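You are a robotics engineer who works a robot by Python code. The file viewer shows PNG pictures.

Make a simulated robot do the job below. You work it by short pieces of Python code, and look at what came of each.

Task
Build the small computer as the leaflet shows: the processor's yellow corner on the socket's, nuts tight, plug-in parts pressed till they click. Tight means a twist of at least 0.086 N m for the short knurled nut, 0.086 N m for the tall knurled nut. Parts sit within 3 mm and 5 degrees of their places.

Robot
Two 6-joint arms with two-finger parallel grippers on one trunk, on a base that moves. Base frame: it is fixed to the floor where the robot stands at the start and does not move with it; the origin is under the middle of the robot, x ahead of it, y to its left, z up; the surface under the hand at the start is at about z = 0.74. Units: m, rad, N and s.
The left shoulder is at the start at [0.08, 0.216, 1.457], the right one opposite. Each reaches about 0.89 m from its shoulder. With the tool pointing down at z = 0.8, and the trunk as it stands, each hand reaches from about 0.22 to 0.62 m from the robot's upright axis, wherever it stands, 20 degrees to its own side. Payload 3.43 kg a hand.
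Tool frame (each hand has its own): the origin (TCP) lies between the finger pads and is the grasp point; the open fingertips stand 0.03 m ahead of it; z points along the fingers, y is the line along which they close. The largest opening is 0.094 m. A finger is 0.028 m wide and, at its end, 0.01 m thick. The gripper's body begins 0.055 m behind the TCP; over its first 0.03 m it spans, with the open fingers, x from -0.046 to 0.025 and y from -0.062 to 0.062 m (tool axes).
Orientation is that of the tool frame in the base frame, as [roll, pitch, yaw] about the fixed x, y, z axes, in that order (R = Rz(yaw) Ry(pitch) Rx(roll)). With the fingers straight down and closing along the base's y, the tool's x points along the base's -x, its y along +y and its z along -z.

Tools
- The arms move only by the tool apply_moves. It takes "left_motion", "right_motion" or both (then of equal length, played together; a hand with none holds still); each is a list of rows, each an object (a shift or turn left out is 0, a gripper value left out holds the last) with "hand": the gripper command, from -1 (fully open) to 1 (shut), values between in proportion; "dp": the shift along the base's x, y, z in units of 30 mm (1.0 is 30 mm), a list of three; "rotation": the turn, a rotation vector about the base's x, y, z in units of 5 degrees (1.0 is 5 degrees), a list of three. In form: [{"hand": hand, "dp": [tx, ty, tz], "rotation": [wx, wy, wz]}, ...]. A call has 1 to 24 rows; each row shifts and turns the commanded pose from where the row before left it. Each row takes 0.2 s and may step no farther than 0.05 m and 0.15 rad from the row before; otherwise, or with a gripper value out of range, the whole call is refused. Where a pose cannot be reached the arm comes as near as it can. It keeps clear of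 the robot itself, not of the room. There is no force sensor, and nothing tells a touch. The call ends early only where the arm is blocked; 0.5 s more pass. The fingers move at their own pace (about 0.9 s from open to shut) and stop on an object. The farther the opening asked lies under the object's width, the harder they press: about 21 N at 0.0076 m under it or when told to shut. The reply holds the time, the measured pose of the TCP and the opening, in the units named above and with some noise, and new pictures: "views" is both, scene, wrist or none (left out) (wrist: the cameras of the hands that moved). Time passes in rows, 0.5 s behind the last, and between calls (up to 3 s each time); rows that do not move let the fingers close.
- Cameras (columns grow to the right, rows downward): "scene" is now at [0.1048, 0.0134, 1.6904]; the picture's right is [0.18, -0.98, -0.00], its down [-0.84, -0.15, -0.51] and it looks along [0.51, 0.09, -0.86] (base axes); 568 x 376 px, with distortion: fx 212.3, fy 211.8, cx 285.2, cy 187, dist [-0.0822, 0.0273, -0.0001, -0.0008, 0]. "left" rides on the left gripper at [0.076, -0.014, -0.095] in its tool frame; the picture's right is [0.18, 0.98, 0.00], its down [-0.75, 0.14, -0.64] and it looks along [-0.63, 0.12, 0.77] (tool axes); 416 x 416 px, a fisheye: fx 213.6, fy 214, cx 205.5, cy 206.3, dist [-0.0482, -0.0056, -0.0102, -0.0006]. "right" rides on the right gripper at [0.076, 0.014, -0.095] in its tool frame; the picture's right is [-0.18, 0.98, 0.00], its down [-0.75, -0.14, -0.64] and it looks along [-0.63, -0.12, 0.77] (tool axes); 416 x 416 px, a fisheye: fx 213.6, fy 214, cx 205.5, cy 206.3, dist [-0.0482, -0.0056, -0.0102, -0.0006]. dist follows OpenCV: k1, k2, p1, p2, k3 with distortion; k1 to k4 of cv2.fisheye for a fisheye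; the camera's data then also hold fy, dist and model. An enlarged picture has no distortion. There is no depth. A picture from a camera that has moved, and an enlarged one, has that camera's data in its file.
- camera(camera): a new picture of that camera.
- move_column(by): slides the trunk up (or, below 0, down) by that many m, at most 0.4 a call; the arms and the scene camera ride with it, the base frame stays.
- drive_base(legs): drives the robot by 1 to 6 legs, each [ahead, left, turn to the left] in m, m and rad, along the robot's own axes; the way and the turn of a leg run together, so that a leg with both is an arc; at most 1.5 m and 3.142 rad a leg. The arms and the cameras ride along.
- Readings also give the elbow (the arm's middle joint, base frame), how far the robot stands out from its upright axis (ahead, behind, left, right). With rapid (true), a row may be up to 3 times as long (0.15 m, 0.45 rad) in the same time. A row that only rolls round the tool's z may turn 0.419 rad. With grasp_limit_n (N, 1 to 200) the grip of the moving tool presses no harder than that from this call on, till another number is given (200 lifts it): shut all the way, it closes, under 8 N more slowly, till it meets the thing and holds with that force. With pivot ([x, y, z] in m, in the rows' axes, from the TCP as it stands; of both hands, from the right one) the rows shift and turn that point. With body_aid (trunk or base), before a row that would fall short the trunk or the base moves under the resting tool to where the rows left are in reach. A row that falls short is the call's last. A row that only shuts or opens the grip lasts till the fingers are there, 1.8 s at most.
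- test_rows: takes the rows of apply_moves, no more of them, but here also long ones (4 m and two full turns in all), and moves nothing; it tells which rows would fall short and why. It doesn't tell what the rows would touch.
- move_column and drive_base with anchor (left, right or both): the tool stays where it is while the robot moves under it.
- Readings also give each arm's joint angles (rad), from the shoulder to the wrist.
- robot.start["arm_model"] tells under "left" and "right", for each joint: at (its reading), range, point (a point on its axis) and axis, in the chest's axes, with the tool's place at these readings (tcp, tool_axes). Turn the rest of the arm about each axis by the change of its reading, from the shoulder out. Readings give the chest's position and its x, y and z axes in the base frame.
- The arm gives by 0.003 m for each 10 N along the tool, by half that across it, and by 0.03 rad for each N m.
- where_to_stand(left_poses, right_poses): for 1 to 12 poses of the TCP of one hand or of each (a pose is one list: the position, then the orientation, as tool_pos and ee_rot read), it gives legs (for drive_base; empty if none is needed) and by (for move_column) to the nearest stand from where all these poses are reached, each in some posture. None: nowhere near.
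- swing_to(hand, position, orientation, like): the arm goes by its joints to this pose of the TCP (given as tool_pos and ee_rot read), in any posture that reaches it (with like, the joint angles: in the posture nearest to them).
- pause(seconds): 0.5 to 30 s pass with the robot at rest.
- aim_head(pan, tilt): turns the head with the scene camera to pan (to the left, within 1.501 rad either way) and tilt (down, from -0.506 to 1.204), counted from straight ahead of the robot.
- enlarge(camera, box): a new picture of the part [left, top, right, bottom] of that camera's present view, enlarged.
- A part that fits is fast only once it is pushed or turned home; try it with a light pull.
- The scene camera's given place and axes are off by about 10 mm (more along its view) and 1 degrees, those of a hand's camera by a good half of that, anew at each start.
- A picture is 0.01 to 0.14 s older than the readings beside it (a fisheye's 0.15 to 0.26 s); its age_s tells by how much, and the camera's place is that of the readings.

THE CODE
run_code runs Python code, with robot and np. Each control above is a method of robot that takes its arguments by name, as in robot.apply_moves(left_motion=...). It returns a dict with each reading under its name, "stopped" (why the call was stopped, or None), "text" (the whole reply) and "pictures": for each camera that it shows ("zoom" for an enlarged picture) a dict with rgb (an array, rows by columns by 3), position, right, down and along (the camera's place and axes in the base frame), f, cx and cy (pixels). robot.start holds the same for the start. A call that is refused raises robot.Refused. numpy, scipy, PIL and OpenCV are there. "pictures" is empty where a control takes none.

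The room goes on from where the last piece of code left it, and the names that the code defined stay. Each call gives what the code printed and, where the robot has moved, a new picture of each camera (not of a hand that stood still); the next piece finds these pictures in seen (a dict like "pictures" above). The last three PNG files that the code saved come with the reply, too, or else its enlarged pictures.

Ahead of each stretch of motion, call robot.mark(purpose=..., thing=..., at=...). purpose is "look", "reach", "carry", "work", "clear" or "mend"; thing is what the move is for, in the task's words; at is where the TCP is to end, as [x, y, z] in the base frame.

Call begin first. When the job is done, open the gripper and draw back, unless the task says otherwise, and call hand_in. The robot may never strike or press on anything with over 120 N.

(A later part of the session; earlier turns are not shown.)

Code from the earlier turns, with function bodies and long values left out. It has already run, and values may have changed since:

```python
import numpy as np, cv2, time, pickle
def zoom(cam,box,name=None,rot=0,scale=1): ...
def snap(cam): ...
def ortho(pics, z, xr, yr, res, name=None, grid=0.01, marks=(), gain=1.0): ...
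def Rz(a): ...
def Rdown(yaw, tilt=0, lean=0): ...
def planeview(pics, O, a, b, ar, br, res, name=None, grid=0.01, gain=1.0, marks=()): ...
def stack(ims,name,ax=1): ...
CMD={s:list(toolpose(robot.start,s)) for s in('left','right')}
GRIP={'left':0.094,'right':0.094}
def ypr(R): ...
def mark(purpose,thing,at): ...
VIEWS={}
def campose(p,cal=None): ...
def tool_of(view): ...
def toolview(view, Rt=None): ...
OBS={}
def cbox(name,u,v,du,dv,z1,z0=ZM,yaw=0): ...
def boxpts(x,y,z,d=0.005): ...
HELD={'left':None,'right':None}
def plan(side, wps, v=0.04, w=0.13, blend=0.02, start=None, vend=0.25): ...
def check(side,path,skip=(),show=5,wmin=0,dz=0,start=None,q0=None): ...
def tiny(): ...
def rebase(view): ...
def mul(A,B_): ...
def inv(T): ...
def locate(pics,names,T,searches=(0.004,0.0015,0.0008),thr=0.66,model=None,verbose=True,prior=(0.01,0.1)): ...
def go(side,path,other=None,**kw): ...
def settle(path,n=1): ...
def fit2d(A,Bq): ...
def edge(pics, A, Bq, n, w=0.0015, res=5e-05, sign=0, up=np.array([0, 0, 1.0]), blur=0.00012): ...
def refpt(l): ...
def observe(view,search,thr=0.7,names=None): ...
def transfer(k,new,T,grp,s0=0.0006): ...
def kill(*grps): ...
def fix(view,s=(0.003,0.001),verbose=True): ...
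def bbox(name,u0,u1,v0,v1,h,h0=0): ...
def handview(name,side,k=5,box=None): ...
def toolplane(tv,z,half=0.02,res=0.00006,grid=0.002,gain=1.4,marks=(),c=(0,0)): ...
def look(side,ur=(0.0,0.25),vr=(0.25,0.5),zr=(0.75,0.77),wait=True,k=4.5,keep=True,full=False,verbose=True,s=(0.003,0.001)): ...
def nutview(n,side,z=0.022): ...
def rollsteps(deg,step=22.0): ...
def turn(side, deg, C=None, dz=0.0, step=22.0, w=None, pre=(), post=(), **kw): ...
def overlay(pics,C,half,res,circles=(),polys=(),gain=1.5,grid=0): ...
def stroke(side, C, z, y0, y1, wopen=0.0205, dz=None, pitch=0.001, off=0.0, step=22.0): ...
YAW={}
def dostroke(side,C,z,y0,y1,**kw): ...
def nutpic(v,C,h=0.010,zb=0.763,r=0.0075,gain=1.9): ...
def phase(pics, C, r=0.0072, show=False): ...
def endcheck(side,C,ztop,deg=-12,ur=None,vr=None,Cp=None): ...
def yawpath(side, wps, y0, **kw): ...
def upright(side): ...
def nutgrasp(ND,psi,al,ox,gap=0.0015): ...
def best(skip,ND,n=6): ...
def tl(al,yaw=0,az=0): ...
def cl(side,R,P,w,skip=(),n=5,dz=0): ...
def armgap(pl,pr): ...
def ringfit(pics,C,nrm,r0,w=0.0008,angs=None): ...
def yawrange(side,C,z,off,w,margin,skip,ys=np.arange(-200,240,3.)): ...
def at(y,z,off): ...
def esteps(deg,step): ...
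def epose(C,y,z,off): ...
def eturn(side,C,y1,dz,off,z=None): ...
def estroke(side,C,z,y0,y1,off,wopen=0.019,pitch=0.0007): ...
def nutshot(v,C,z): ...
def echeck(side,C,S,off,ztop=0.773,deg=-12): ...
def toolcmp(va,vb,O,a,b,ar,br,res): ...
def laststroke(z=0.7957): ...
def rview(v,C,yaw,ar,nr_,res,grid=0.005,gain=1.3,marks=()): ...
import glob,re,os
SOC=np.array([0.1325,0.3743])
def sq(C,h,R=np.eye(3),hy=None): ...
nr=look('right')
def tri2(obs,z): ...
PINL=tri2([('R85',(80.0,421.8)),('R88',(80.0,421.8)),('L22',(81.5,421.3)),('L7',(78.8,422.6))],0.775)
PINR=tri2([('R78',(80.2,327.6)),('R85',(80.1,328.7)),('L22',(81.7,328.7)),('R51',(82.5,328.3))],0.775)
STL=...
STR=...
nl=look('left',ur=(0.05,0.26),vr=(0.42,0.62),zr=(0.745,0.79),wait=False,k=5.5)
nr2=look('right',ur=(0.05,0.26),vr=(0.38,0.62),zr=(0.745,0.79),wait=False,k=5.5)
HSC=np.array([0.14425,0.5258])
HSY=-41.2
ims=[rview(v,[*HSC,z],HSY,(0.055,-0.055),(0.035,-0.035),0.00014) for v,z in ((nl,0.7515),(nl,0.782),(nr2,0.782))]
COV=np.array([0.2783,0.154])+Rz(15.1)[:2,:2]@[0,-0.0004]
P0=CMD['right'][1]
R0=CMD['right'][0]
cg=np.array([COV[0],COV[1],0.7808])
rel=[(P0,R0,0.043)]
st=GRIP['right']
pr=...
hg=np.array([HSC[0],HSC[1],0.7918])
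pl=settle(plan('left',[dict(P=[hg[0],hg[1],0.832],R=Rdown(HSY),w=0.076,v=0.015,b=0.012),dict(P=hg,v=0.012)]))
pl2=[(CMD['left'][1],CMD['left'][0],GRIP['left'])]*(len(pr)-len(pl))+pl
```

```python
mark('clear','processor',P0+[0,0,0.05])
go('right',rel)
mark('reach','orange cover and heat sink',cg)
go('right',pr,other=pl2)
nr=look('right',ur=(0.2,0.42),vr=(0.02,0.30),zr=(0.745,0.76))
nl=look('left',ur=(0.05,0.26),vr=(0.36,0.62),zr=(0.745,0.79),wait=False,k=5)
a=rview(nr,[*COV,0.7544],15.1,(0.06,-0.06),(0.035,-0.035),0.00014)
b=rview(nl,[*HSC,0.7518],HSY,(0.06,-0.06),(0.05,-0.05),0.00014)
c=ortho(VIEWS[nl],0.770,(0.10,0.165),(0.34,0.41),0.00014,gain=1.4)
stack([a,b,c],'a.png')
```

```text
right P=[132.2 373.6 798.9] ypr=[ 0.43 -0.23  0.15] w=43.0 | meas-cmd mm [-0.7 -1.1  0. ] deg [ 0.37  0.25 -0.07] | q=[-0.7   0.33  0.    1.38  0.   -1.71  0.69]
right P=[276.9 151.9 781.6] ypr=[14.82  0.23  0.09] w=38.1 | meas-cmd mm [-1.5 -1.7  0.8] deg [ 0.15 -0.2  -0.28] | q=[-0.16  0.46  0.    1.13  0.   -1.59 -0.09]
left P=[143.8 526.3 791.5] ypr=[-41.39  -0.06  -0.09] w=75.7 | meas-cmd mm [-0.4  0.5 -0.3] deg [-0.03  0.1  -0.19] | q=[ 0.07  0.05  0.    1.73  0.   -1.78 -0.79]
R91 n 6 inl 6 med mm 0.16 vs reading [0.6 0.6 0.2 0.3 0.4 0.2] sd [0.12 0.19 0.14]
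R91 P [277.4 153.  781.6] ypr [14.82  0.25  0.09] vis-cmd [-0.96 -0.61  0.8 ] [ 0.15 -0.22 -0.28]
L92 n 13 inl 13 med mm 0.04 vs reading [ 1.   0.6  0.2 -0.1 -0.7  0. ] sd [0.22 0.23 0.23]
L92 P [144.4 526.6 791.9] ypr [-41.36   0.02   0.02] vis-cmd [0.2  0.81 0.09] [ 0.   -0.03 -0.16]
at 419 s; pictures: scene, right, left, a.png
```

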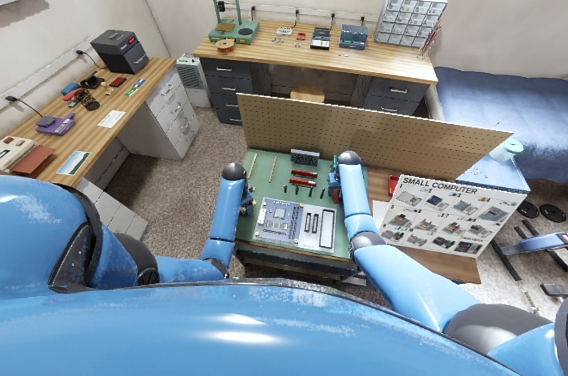

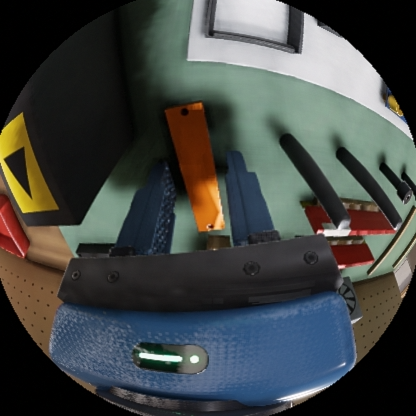

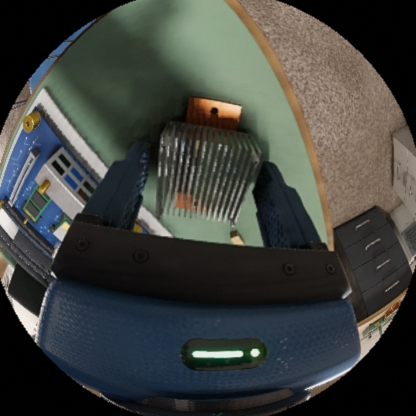

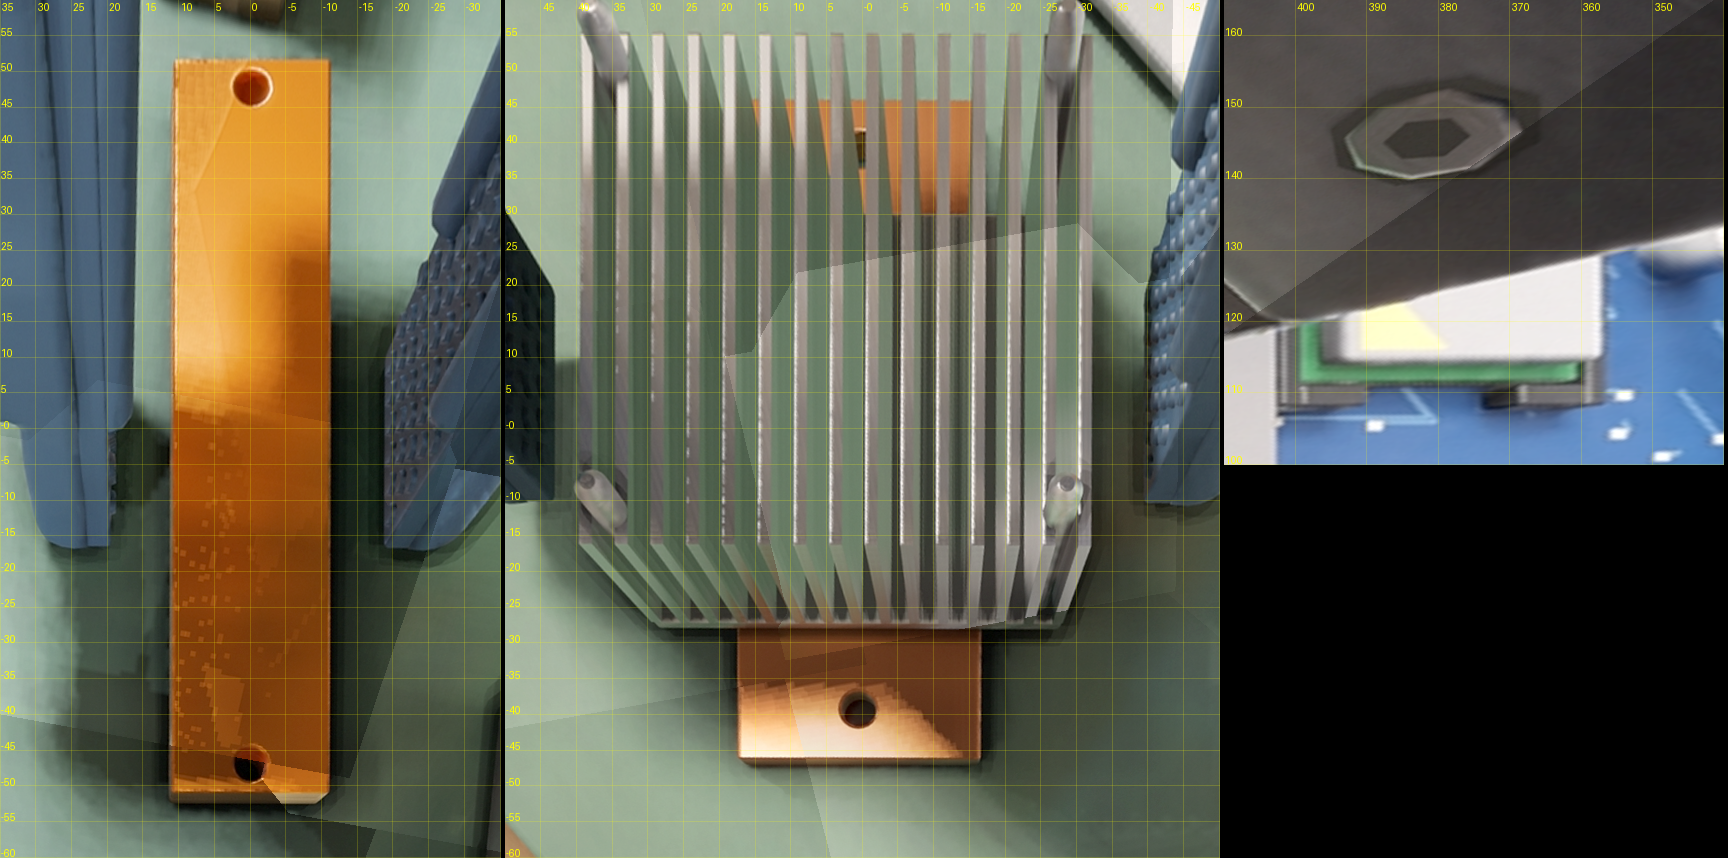

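```python
kill('cov*')
Rr,Pr=CMD['right']; Rl,Pl=CMD['left']
Pr2=Pr+[0.0005,0.0003,-0.0008]; Pl2=Pl+[-0.0002,-0.0003,0]
go('right',[(Pr2,Rr,0.030),(Pr2,Rr,0.0)],other=[(Pl2,Rl,0.066),(Pl2,Rl,0.0)])
nr=look('right',ur=(0.15,0.42),vr=(0.02,0.30),zr=(0.745,0.76))
nl=look('left',ur=(0.05,0.26),vr=(0.36,0.62),zr=(0.745,0.79),wait=False,k=5)
Rt,Pt=tool_of(nr); zc=Pt[2]-0.7544
Rt2,Pt2=tool_of(nl); zh=Pt2[2]-0.7518
print(zc,zh)
tv=toolview(nr); tv2=toolview(nl)
a=planeview(tv,[0,0,zc],[1,0,0],[0,1,0],(-0.055,0.055),(0.02,-0.02),0.0001,grid=0.005,gain=1.3)
b=planeview(tv2,[0,0,zh],[1,0,0],[0,1,0],(-0.055,0.055),(0.04,-0.04),0.0001,grid=0.005,gain=1.3)
stack([a,b],'a.png')
```

```text
right P=[276.7 152.8 781.3] ypr=[14.82  0.23  0.09] w=21.2 | meas-cmd mm [-2.2 -1.1  1.3] deg [ 0.15 -0.2  -0.28] | q=[-0.16  0.46  0.    1.13  0.   -1.58 -0.09]
left P=[143.5 526.2 791.2] ypr=[-41.39  -0.17  -0.15] w=55.5 | meas-cmd mm [-0.5  0.7 -0.6] deg [ 0.    0.23 -0.19] | q=[ 0.07  0.05  0.    1.73  0.   -1.78 -0.79]
R93 n 6 inl 6 med mm 0.17 vs reading [ 1.1  0.4 -0.2  0.2 -0.   0.8] sd [0.12 0.19 0.14]
R93 P [277.9 152.9 780.2] ypr [14.86  0.26  0.13] vis-cmd [-1.   -1.02  0.2 ] [ 0.2  -0.22 -0.24]
L94 n 13 inl 13 med mm 0.05 vs reading [ 0.9  0.6  0.3 -0.3 -0.9 -0.1] sd [0.22 0.23 0.23]
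L94 P [144.3 526.6 791.6] ypr [-41.37  -0.03  -0.04] vis-cmd [ 0.23  1.09 -0.17] [-0.01  0.05 -0.17]
0.025801610135585462 0.03983488282694536
at 422 s; pictures: scene, right, left, a.png
```

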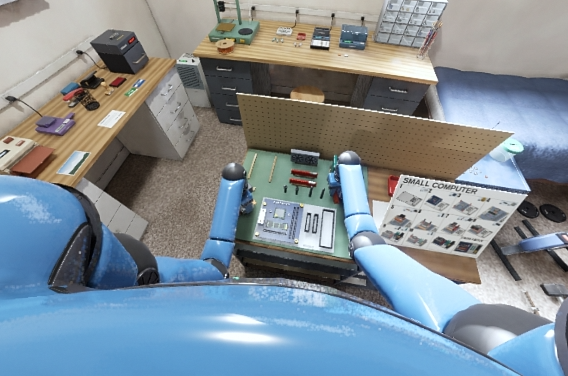

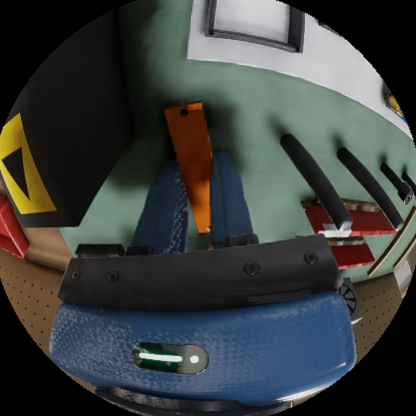

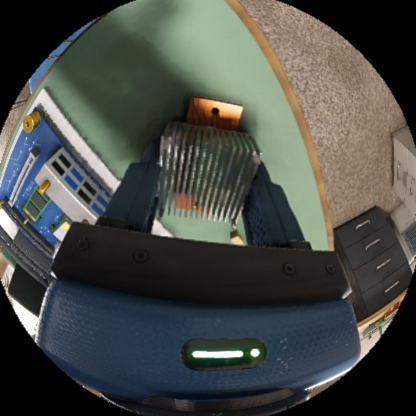

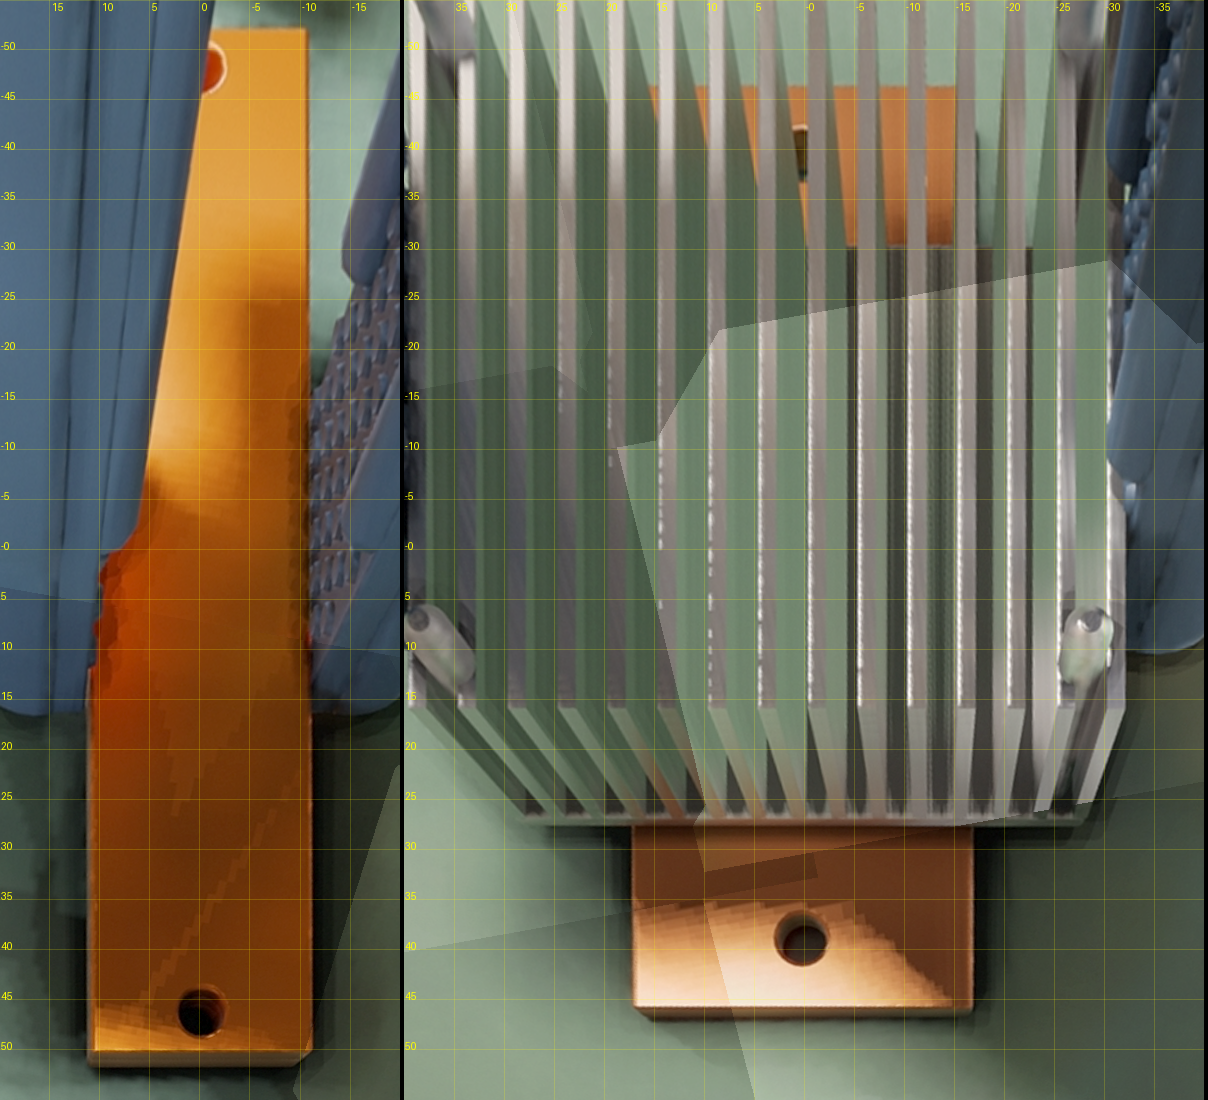

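```python
rebase(nr); rebase(nl)
HELD['right']=boxpts((-0.0522,0.0503),(-0.011,0.011),(0.026,0.034),0.004)
HELD['left']=np.vstack([boxpts((-0.0465,0.046),(-0.017,0.017),(0.0398,0.0448),0.004),boxpts((-0.028,0.028),(-0.028,0.028),(0.004,0.0398),0.005)])
OBS.pop('cover')
R0,P0=CMD['right']; Rc=Rdown(90.12)
ch=np.array([0.0802,0.3742,0.8115])
pr=settle(plan('right',[dict(P=P0+[0,0,0.02],v=0.02,b=0.01),dict(P=[0.280,0.160,0.872],R=Rdown(19),b=0.025),dict(P=[0.19,0.265,0.868],R=Rdown(52),b=0.03),dict(P=[0.085,0.365,0.850],R=Rdown(88),b=0.018),dict(P=ch,R=Rc,v=0.018)],w=0.14))
m=check('right',pr,show=8,wmin=0.0212,skip=('table',))
g=armgap([(CMD['left'][1],CMD['left'][0],0.0555)],[(p,r,0.0212) for p,r,w in pr])
tiny()
```

```text
rebase right P [277.9 152.9 780.2] ypr [14.86  0.26  0.13] shift mm [-1.  -1.   0.2] deg [ 0.2  -0.22 -0.24]
rebase left P [144.3 526.6 791.6] ypr [-41.37  -0.03  -0.04] shift mm [ 0.2  1.1 -0.2] deg [-0.01  0.05 -0.17]
rows 17 unreached [] q end [-0.78  0.23  0.    1.57  0.   -1.79 -0.79] min q4 1.14 min q6 -1.93
 clear: ['held/io 1.6@15', 'held/pinR 4.0@15', 'held/pinL 4.0@15', 'held/slotL 6.3@15', 'held/post1 9.6@15', 'f+/slotG 10.9@15', 'held/ssdfR 11.5@15', 'held/ssdfL 11.5@15']
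arm gap 43 mm at row 15
at 422 s; pictures: t.png
```

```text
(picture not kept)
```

```python
ch=np.array([0.0802,0.3710,0.8118])
pr=settle(plan('right',[dict(P=P0+[0,0,0.02],v=0.02,b=0.01),dict(P=[0.280,0.160,0.872],R=Rdown(19),b=0.025),dict(P=[0.19,0.262,0.868],R=Rdown(52),b=0.03),dict(P=[0.083,0.360,0.850],R=Rdown(89),b=0.018),dict(P=ch,R=Rc,v=0.018)],w=0.14))
m=check('right',pr,show=8,wmin=0.0212,skip=('table',))
if m>0.0035:
    mark('carry','orange cover',[0.0802,0.3742,0.800])
    go('right',pr)
    nr=look('right')
    Rt,Pt=tool_of(nr)
    tv=toolview(nr)
    a=planeview(tv,[0,0,0.0262],[1,0,0],[0,1,0],(-0.055,0.055),(0.02,-0.02),0.0001,grid=0.005,gain=1.3)
    nl=look('left',wait=False,k=5.5)
    b=ortho(VIEWS[nl],0.785,(0.05,0.11),(0.32,0.44),0.00012,gain=1.4)
    stack([a,b],'a.png')
```

```text
rows 17 unreached [] q end [-0.77  0.22  0.    1.58  0.   -1.8  -0.8 ] min q4 1.14 min q6 -1.93
 clear: ['held/pinR 4.3@15', 'held/pinL 4.3@15', 'held/io 4.8@15', 'held/slotL 6.0@15', 'f+/slotG 11.2@15', 'held/ssdfR 11.8@15', 'held/ssdfL 11.8@15', 'held/ssd 12.1@15']
right P=[ 79.4 371.4 811.2] ypr=[90.   -0.29  0.49] w=21.2 | meas-cmd mm [-0.8  0.4 -0.6] deg [-0.29  0.49 -0.13] | q=[-0.78  0.22  0.    1.58  0.   -1.81 -0.79]
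R95 n 15 inl 15 med mm 0.04 vs reading [ 1.2 -0.1  0.5  0.4 -1.2  0.7] sd [0.14 0.13 0.11]
R95 P [ 80.7 371.5 811.2] ypr [89.97 -0.2   0.42] vis-cmd [ 0.47  0.52 -0.58] [-0.2   0.42 -0.15]
L96 n 6 inl 6 med mm 0.05 vs reading [ 0.9  0.5  0.3 -0.  -0.6  0.2] sd [0.22 0.28 0.25]
L96 P [144.5 526.7 791.6] ypr [-41.35   0.01  -0.04] vis-cmd [ 0.24  0.11 -0.06] [-0.03 -0.03  0.02]
at 426 s; pictures: scene, right, a.png
```

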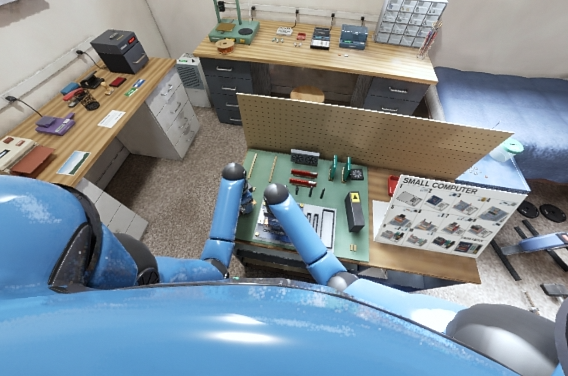

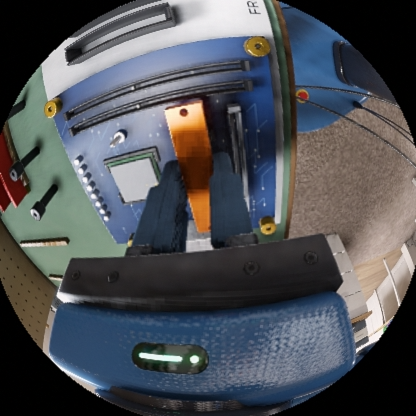

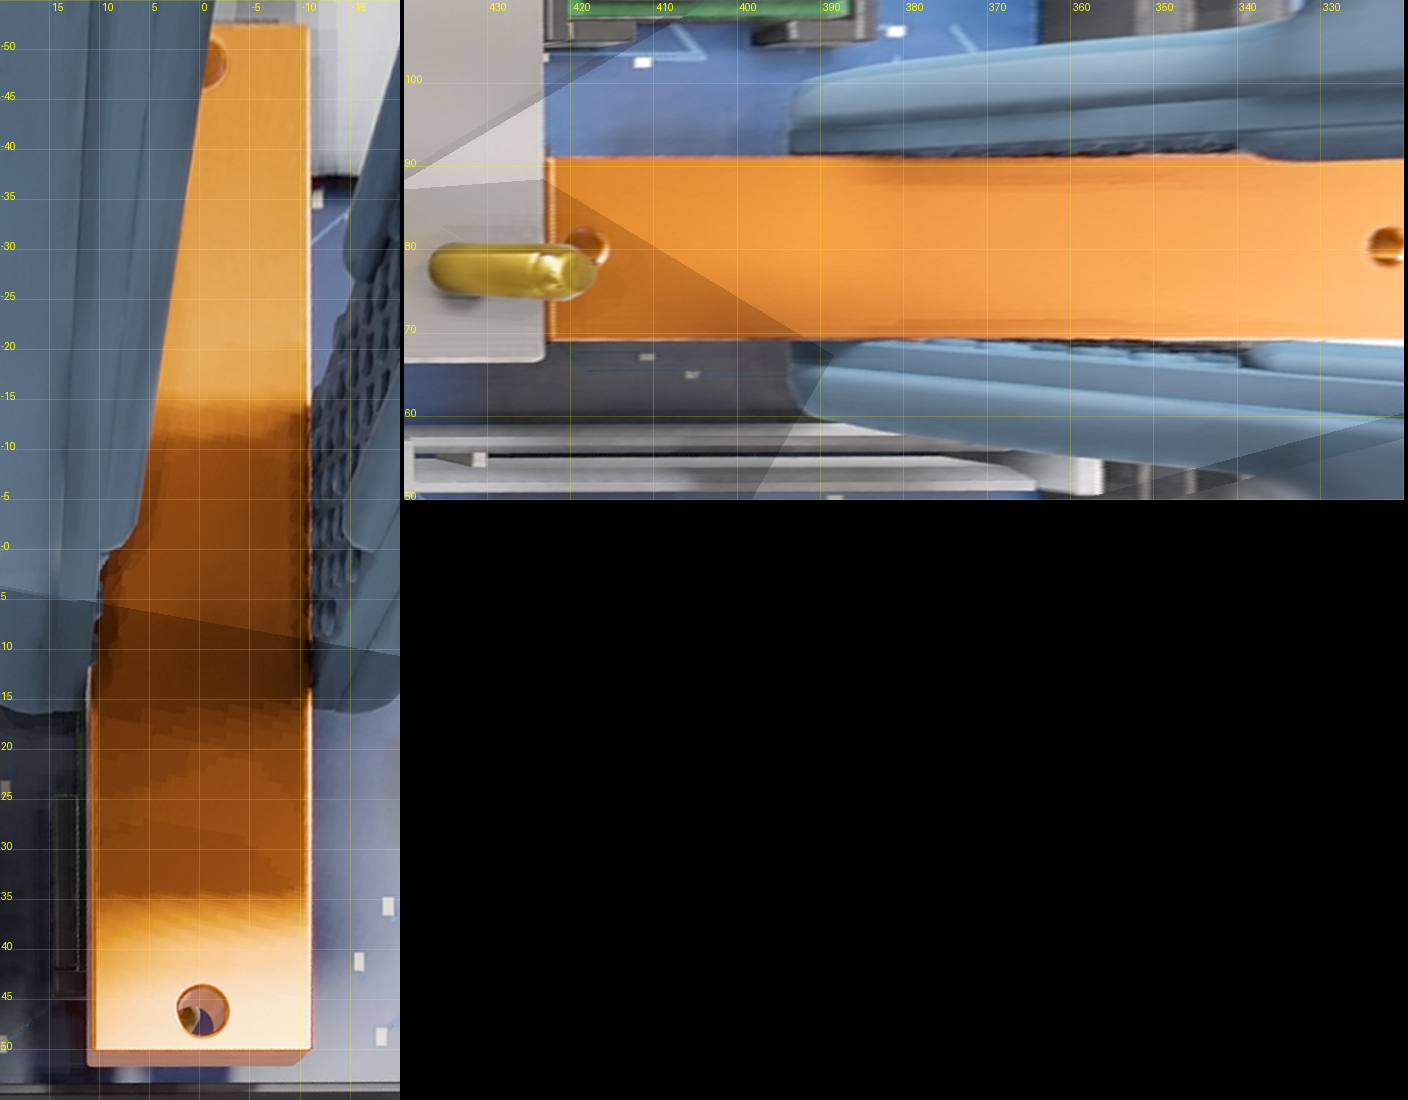

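```python
def tri3(obs):
    A=np.zeros((3,3)); b=np.zeros(3); L=[]
    for v,X in obs:
        t=campose(VIEWS[v][0])[1]; d=np.asarray(X)-t; d/=np.linalg.norm(d); M=np.eye(3)-np.outer(d,d); A+=M; b+=M@t; L.append((M,t))
    X=np.linalg.solve(A,b); print(np.round(X*1000,2),'res',[float(round(np.linalg.norm(M@(X-t))*1000,2)) for M,t in L]); return X
h1=tri3([(nr,Pt+Rt@[0.0462,-0.0003,0.0262]),(nl,[0.0804,0.3218,0.785])])
h2=tri3([(nr,Pt+Rt@[-0.0486,-0.0001,0.0262]),(nl,[0.0802,0.4182,0.785])])
H1,H2=Rt.T@(h1-Pt),Rt.T@(h2-Pt); print(H1*1000,H2*1000)
def fit2(H1,H2,A,Bq,z,R0):
    # tool pose (upright) putting tool points H1,H2 over world points A,B; z = TCP height
    d=R0@(H2-H1); e=np.asarray(Bq)[:2]-np.asarray(A)[:2]
    dy=np.degrees(np.arctan2(e[1],e[0])-np.arctan2(d[1],d[0])); dy=(dy+180)%360-180; R=Rz(dy)@R0
    P=np.r_[(np.asarray(A)[:2]+np.asarray(Bq)[:2])/2-(R@((H1+H2)/2))[:2],z]; return R,P
Rc,Pc=fit2(H1,H2,PINR,PINL,0.8085,Rdown(90)); print(ypr(Rc),Pc*1000)
tiny()
```

```text
[ 80.51 324.96 786.34] res [0.08, 0.08]
[ 80.35 419.17 785.7 ] res [0.13, 0.13]
[46.4702 -0.0466 25.0318] [-47.7443   0.1597  25.3583]
[89.9936 -0.      0.    ] [ 80.4248 374.527  808.5   ]
at 426 s; pictures: t.png
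```

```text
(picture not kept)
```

```python
rebase(nr)
HELD['right']=boxpts((-0.0518,0.0505),(-0.011,0.011),(0.0252,0.0328),0.004)
go('right',settle(plan('right',[dict(P=Pc-[0,0.0002,0],R=Rc,v=0.004)])))
nr=look('right'); Rt,Pt=tool_of(nr)
for H,Pn in((H1,PINR),(H2,PINL)): print(np.round((Pt+Rt@(H+[0,0,0.0076])-Pn)*1000,2))
tiny()
```

```text
rebase right P [ 80.7 371.5 811.2] ypr [89.97 -0.2   0.42] shift mm [ 0.5  0.5 -0.6] deg [-0.2   0.42 -0.15]
right P=[ 79.7 373.8 807.5] ypr=[89.94 -0.17 -0.09] w=21.2 | meas-cmd mm [-0.7 -0.6 -1. ] deg [-0.17 -0.09 -0.05] | q=[-0.78  0.22  0.    1.57 -0.   -1.79 -0.79]
R97 n 16 inl 16 med mm 0.04 vs reading [ 0.9  0.7  0.6  0.6 -0.3  0.1] sd [0.13 0.12 0.1 ]
R97 P [ 80.8 374.2 808.5] ypr [89.93 -0.11 -0.09] vis-cmd [ 0.38 -0.1   0.01] [-0.11 -0.09 -0.07]
[ 0.38 -0.26  2.84]
[ 0.49 -0.47  2.75]
at 427 s; pictures: scene, t.png
```

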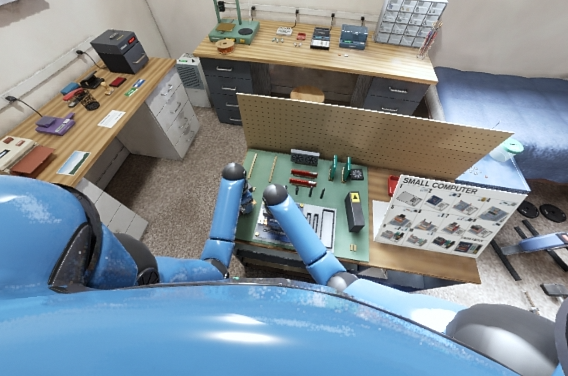

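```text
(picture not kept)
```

```python
rebase(nr)
go('right',settle(plan('right',[dict(P=[Pc[0],Pc[1],0.8065],R=Rc,v=0.003,b=0.001),dict(P=[Pc[0],Pc[1],0.7988],v=0.004)])))
nr=look('right'); Rt,Pt=tool_of(nr)
for H,Pn in((H1,PINR),(H2,PINL)): print(np.round((Pt+Rt@(H+[0,0,0.0076])-Pn)*1000,2))
nl=look('left',wait=False,k=5.5)
a=ortho(VIEWS[nr],0.7736,(0.055,0.105),(0.315,0.435),0.0001,gain=1.3)
b=ortho(VIEWS[nl],0.7736,(0.055,0.105),(0.315,0.435),0.0001,gain=1.3)
stack([a,b],'a.png',0)
```

```text
rebase right P [ 80.8 374.2 808.5] ypr [89.93 -0.11 -0.09] shift mm [ 0.4 -0.1  0. ] deg [-0.11 -0.09 -0.07]
right P=[ 79.8 373.9 799.7] ypr=[90.   -0.06 -0.03] w=21.2 | meas-cmd mm [-0.6 -0.6  0.9] deg [-0.06 -0.03  0.  ] | q=[-0.78  0.22  0.    1.54  0.   -1.76 -0.79]
R98 n 15 inl 15 med mm 0.05 vs reading [ 0.8  0.4  0.6  1.1 -0.1 -0.7] sd [0.13 0.12 0.1 ]
R98 P [ 80.4 374.5 799.6] ypr [89.95 -0.08 -0.05] vis-cmd [-0.06  0.01  0.83] [-0.08 -0.05 -0.05]
[-0.07  0.07 -6.08]
[ 0.   -0.14 -6.11]
L99 n 5 inl 5 med mm 0.05 vs reading [ 0.8  0.5  0.3 -0.1 -0.7  0.2] sd [0.23 0.29 0.26]
L99 P [144.4 526.4 791.8] ypr [-41.35  -0.05  -0.  ] vis-cmd [ 0.07 -0.22  0.12] [ 0.04 -0.01  0.02]
at 429 s; pictures: scene, right, a.png
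```

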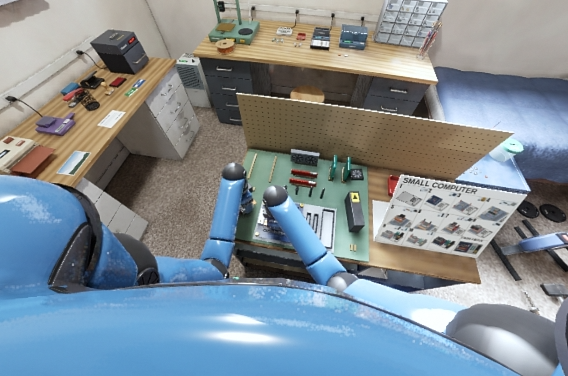

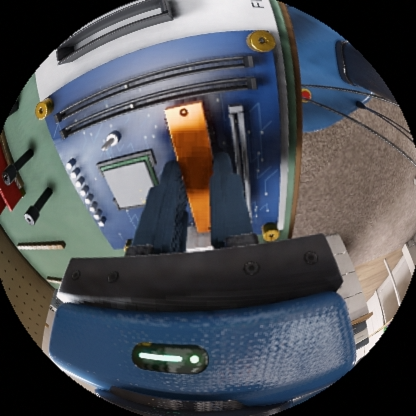

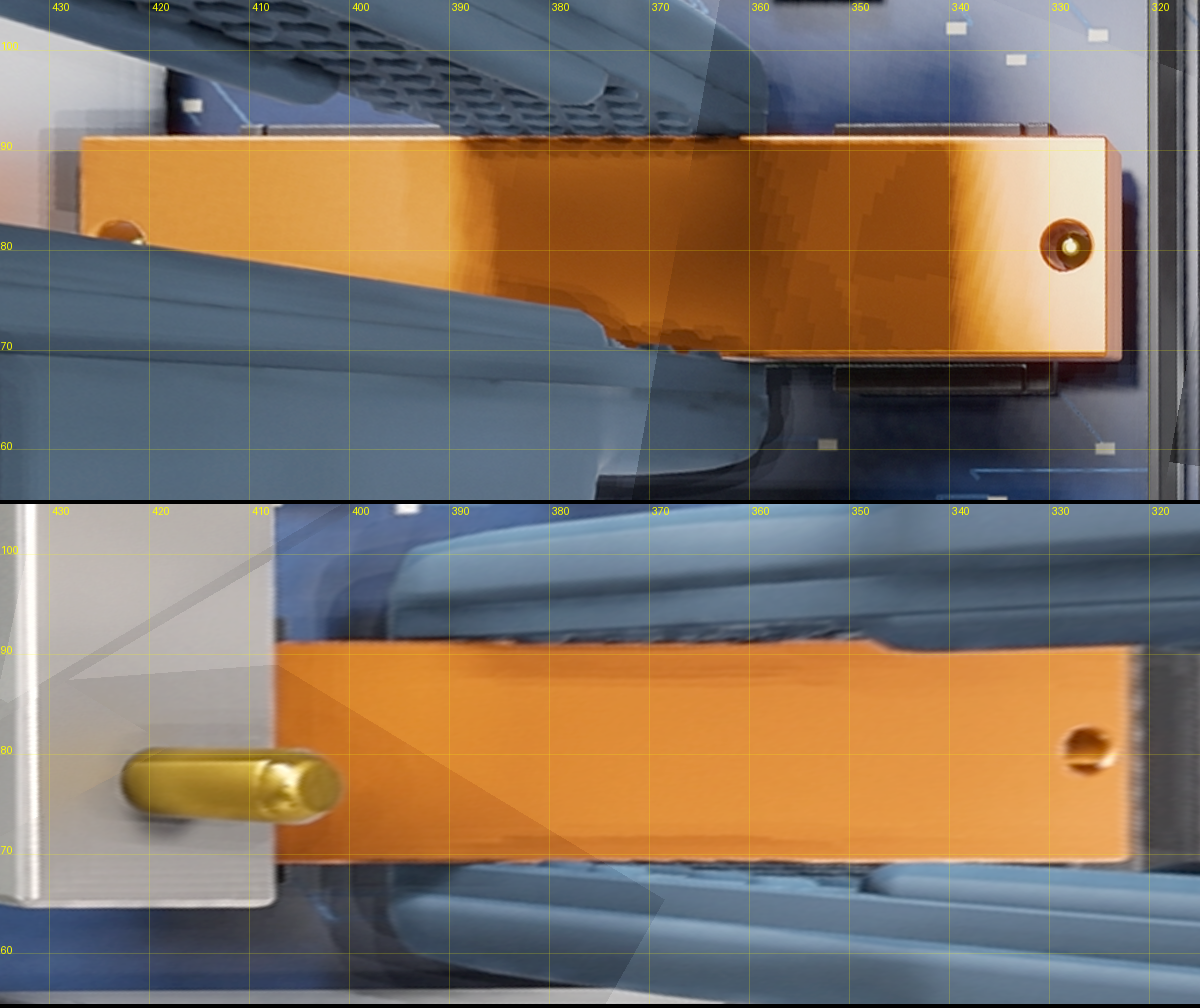

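```python
print([f for f in os.listdir('.') if f.endswith('.png')])
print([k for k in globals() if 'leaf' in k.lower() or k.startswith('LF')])
p=snap('scene')
zoom('scene',[378,170,525,262],'a.png',scale=1.5)
```

```text
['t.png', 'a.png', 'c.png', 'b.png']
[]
at 429 s; pictures: a.png
```

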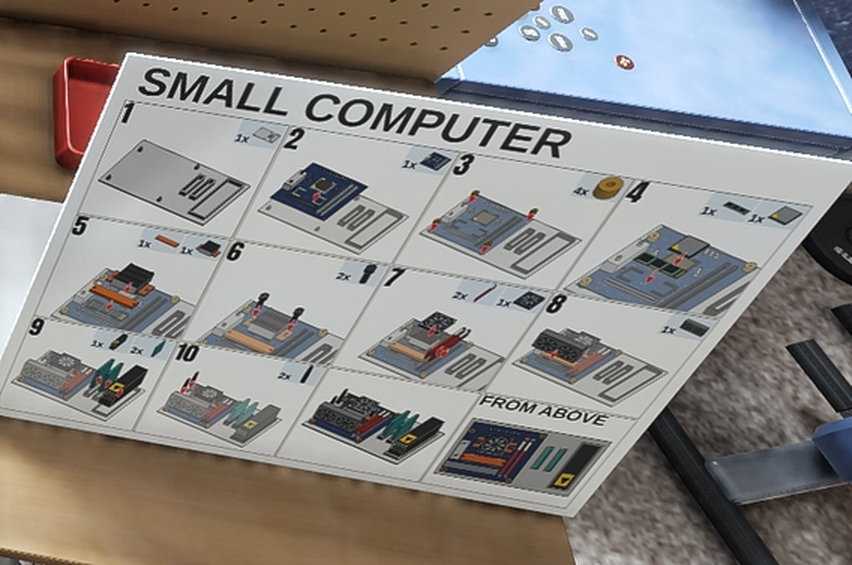

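```python
cbox('cover',0.0804,0.3752,0.0217,0.1025,0.7745)
OBS.pop('hs'); OBS.pop('hstab')
HELD['right']=None
R0,P0=CMD['right']; P0=P0+[0,0,0.0008]
st=GRIP['right']; GRIP['right']=0.030
wait_r=np.array([0.205,0.222,0.864])
pr=settle(yawpath('right',[dict(P=P0+[0,0,0.02],y=90,v=0.02,b=0.01),dict(P=[0.10,0.33,0.848],y=102,b=0.03),dict(P=wait_r,y=175)],90,w=0.14,start=(R0,P0)))
check('right',pr,show=6)
GRIP['right']=st
HS1=np.array([0.0389,0.0003,0.0398]); HS2=np.array([-0.0394,0.0001,0.0398])
Rh,Ph=fit2(HS1,HS2,STL,STR,0.8335,Rdown(-90)); print(ypr(Rh),Ph*1000)
Rl,Pl=CMD['left']
pl=settle(plan('left',[dict(P=Pl+[0,0,0.015],v=0.015,b=0.008),dict(P=[0.178,0.505,0.842],R=Rdown(-55),b=0.025),dict(P=[0.188,0.405,0.843],R=Rdown(-85),b=0.025),dict(P=Ph+[0,0,0.007],R=Rh,b=0.006),dict(P=Ph,v=0.008)],v=0.032))
check('left',pl,show=8,wmin=0.0555,skip=('table',))
pl2=[(Pl,Rl,0.0)]*4+pl
armgap([(p,r,0.0555) for p,r,w in pl2],pr); print(len(pl2),len(pr))
tiny()
```

```text
rows 15 unreached [] q end [-0.34  0.32  0.    1.6   0.   -1.92 -2.71] min q4 1.56 min q6 -1.93
 clear: ['f+/slotG 1.9@0', 'f+/cover 4.1@0', 'f-/cover 4.2@0', 'f+/ssdfR 8.6@0', 'f+/ssd 8.6@0', 'f-/ssdfR 8.7@0']
[-89.6973  -0.       0.    ] [132.2471 374.4785 833.5   ]
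rows 13 unreached [] q end [-0.33  0.09  0.    1.81  0.   -1.91 -1.23] min q4 1.70 min q6 -1.93
 clear: ['held/hsL 3.4@11', 'held/hsR 3.7@11', 'held/io 6.3@9', 'held/post2 10.3@9', 'held/slotL 18.1@11', 'held/cpu 18.7@11', 'held/nBL 21.6@2', 'held/tray 22.0@1']
arm gap 43 mm at row 0
17 15
at 429 s; pictures: t.png
```

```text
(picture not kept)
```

```python
R0,Pc0=CMD['right']
mark('work','orange cover',Pc0-[0,0,0.0015])
go('right',[(Pc0-[0,0,0.0015],R0,0.0)])
mark('clear','orange cover',wait_r)
go('right',[(P0,R0,0.0),(P0,R0,0.027)])
pr=settle(yawpath('right',[dict(P=P0+[0,0,0.02],y=90,v=0.02,b=0.01),dict(P=[0.10,0.33,0.848],y=102,w=0.034,b=0.03),dict(P=wait_r,y=175)],90,w=0.14))
mark('carry','heat sink',Ph)
go('right',pr,other=pl2); YAW['right']=175
nl=look('left',k=5)
nr=look('right',wait=False,k=5.5,ur=(0.0,0.30),vr=(0.2,0.46))
Rt,Pt=tool_of(nl)
an=[(Pt+Rt@H,0.0026,(255,0,0)) for H in (HS1,HS2)]+[(S,0.0018,(0,255,255)) for S in (STL,STR)]
a=overlay(VIEWS[nl],[0.1325,0.3743,Pt[2]-0.0398],0.055,0.00013,circles=an)
b=overlay(VIEWS[nr],[0.1325,0.3743,Pt[2]-0.0398],0.055,0.00013,circles=an)
stack([a,b],'a.png')
```

```text
right P=[ 79.6 373.7 799.3] ypr=[90.   -0.06 -0.03] w=21.2 | meas-cmd mm [-0.8 -0.9  2. ] deg [-0.06 -0.03  0.  ] | q=[-0.78  0.22  0.    1.54  0.   -1.76 -0.79]
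right P=[ 78.9 374.3 800.1] ypr=[90.   -0.17 -0.03] w=27.0 | meas-cmd mm [-1.5 -0.3  0.5] deg [-0.17 -0.03  0.  ] | q=[-0.78  0.22  0.    1.54  0.   -1.76 -0.79]
right P=[204.  222.7 863.6] ypr=[175.25   0.29  -0.26] w=34.3 | meas-cmd mm [-1.   0.7 -0.4] deg [0.29 0.26 0.25] | q=[-0.34  0.32  0.    1.61  0.   -1.93 -2.72]
left P=[132.4 374.6 835.6] ypr=[-89.69  -0.17   0.09] w=55.5 | meas-cmd mm [0.1 0.2 2.1] deg [ 0.17 -0.09  0.  ] | q=[-0.34  0.09  0.    1.82 -0.   -1.91 -1.23]
L100 n 14 inl 12 med mm 0.08 vs reading [ 1.8  0.1 -0.8 -0.2  0.2 -0.9] sd [0.16 0.16 0.12]
L100 P [133.  374.6 834.4] ypr [-89.72  -0.08   0.09] vis-cmd [0.75 0.08 0.87] [ 0.08 -0.09 -0.02]
R101 n 9 inl 6 med mm 0.36 vs reading [ 0.7  0.2  0.4 -0.7 -0.4 -0.7] sd [0.19 0.2  0.17]
R101 P [204.7 222.4 864.1] ypr [175.18   0.27  -0.21] vis-cmd [-0.32  0.36  0.08] [0.23 0.25 0.18]
at 435 s; pictures: scene, right, left, a.png
```

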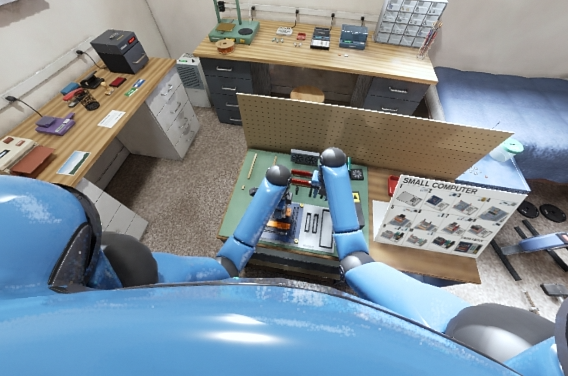

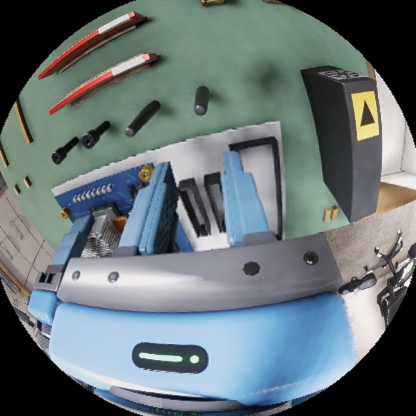

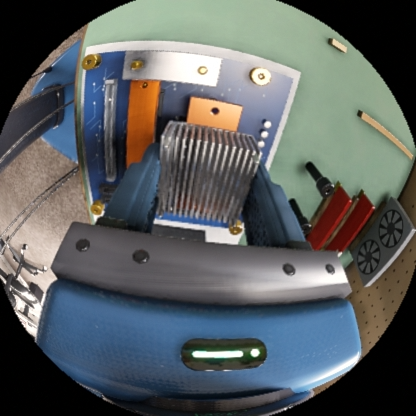

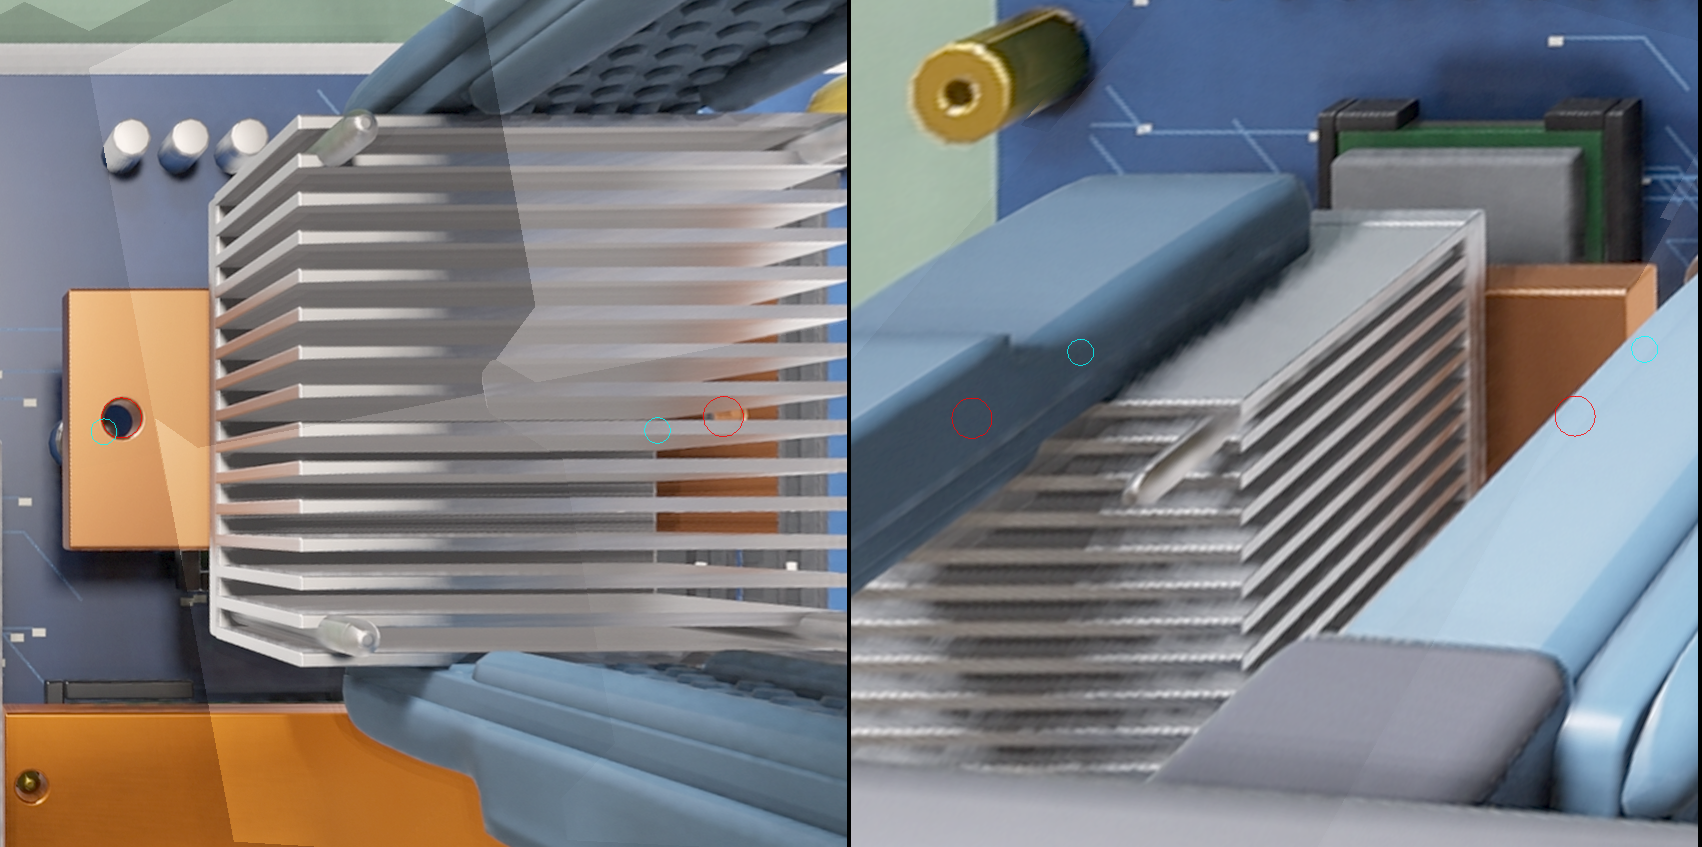

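```python
rebase(nl)
go('left',settle(plan('left',[dict(P=[Ph[0]+0.0001,Ph[1]-0.0001,0.8305],R=Rh,v=0.003)])))
nl=look('left',k=5); Rt,Pt=tool_of(nl)
for H,S in((HS1,STL),(HS2,STR)): print(np.round((Pt+Rt@(H+[0,0,0.005])-S)*1000,2))
an=[(Pt+Rt@H,0.0026,(255,0,0)) for H in (HS1,HS2)]+[(S,0.0018,(0,255,255)) for S in (STL,STR)]
a=overlay(VIEWS[nl],[0.1325,0.4133,Pt[2]-0.0398],0.012,0.00005,circles=an)
stack([a],'a.png')
```

```text
rebase left P [133.  374.6 834.4] ypr [-89.72  -0.08   0.09] shift mm [0.7 0.1 0.9] deg [ 0.08 -0.09 -0.02]
left P=[131.4 373.9 830.3] ypr=[-89.69  -0.17   0.09] w=55.5 | meas-cmd mm [-1.  -0.5 -0.2] deg [ 0.17 -0.09  0.  ] | q=[-0.34  0.09  0.    1.81 -0.   -1.9  -1.23]
L102 n 14 inl 12 med mm 0.06 vs reading [ 1.4  0.5 -0.5 -0.   0.5 -0.9] sd [0.16 0.15 0.12]
L102 P [132.6 374.4 830.2] ypr [-89.72  -0.11   0.03] vis-cmd [ 0.24  0.06 -0.34] [ 0.11 -0.03 -0.02]
[0.38 0.11 2.17]
[ 0.36 -0.03  2.27]
at 436 s; pictures: scene, left, a.png
```

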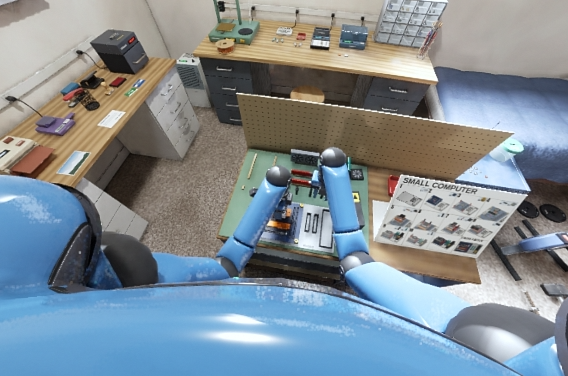

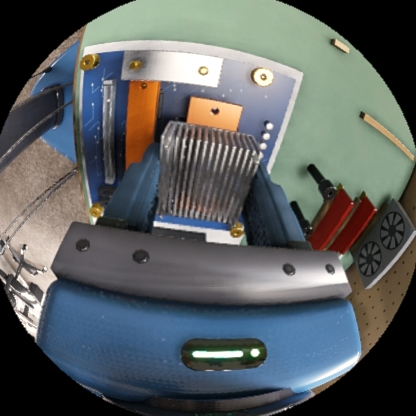

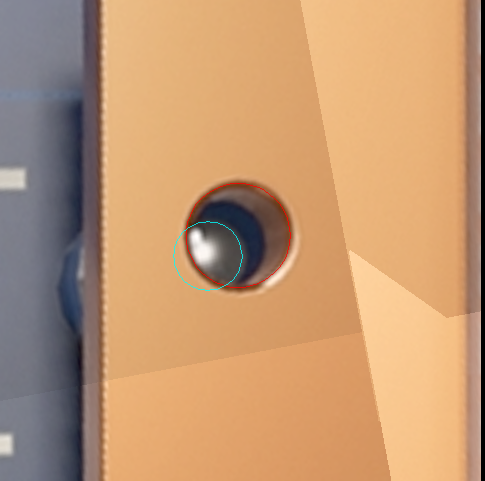

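```python
rebase(nl)
go('left',settle(plan('left',[dict(P=[Ph[0],Ph[1]-0.0001,0.8285],R=Rh,v=0.003,b=0.001),dict(P=[Ph[0],Ph[1]-0.0001,0.8143],v=0.006)])))
nl=look('left',k=5); Rt,Pt=tool_of(nl)
for H,S in((HS1,STL),(HS2,STR)): print(np.round((Pt+Rt@(H+[0,0,0.005])-S)*1000,2))
nr=look('right',wait=False,k=5.5,ur=(0.0,0.40),vr=(0.15,0.46),zr=(0.745,0.80))
an=[(Pt+Rt@H,0.0026,(255,0,0)) for H in (HS1,HS2)]+[(S,0.0018,(0,255,255)) for S in (STL,STR)]
a=overlay(VIEWS[nl],[0.1325,0.3743,Pt[2]-0.0398],0.055,0.00013,circles=an)
b=overlay(VIEWS[nr],[0.1325,0.3743,Pt[2]-0.0398],0.055,0.00013,circles=an)
stack([a,b],'a.png')
```

```text
rebase left P [132.6 374.4 830.2] ypr [-89.72  -0.11   0.03] shift mm [ 0.2  0.1 -0.3] deg [ 0.11 -0.03 -0.02]
left P=[131.6 374.5 814.7] ypr=[-89.69  -0.    -0.55] w=55.5 | meas-cmd mm [-0.7  0.1  0.4] deg [-0.    0.55  0.  ] | q=[-0.34  0.09  0.    1.76  0.   -1.86 -1.23]
L103 n 12 inl 12 med mm 0.06 vs reading [ 1.5  0.  -0.3 -0.3  0.1 -0.4] sd [0.14 0.14 0.09]
L103 P [132.2 374.1 814.3] ypr [-89.71   0.08  -0.57] vis-cmd [-0.04 -0.29  0.01] [-0.09  0.57 -0.01]
[ -0.47  -0.39 -13.82]
[ -0.49  -0.52 -13.45]
R104 n 9 inl 7 med mm 0.35 vs reading [ 0.7  0.2  0.4 -0.6 -0.5 -0.6] sd [0.19 0.2  0.16]
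R104 P [204.6 222.4 864.1] ypr [175.19   0.26  -0.22] vis-cmd [-0.42  0.36  0.1 ] [0.24 0.24 0.19]
at 438 s; pictures: scene, left, a.png
```

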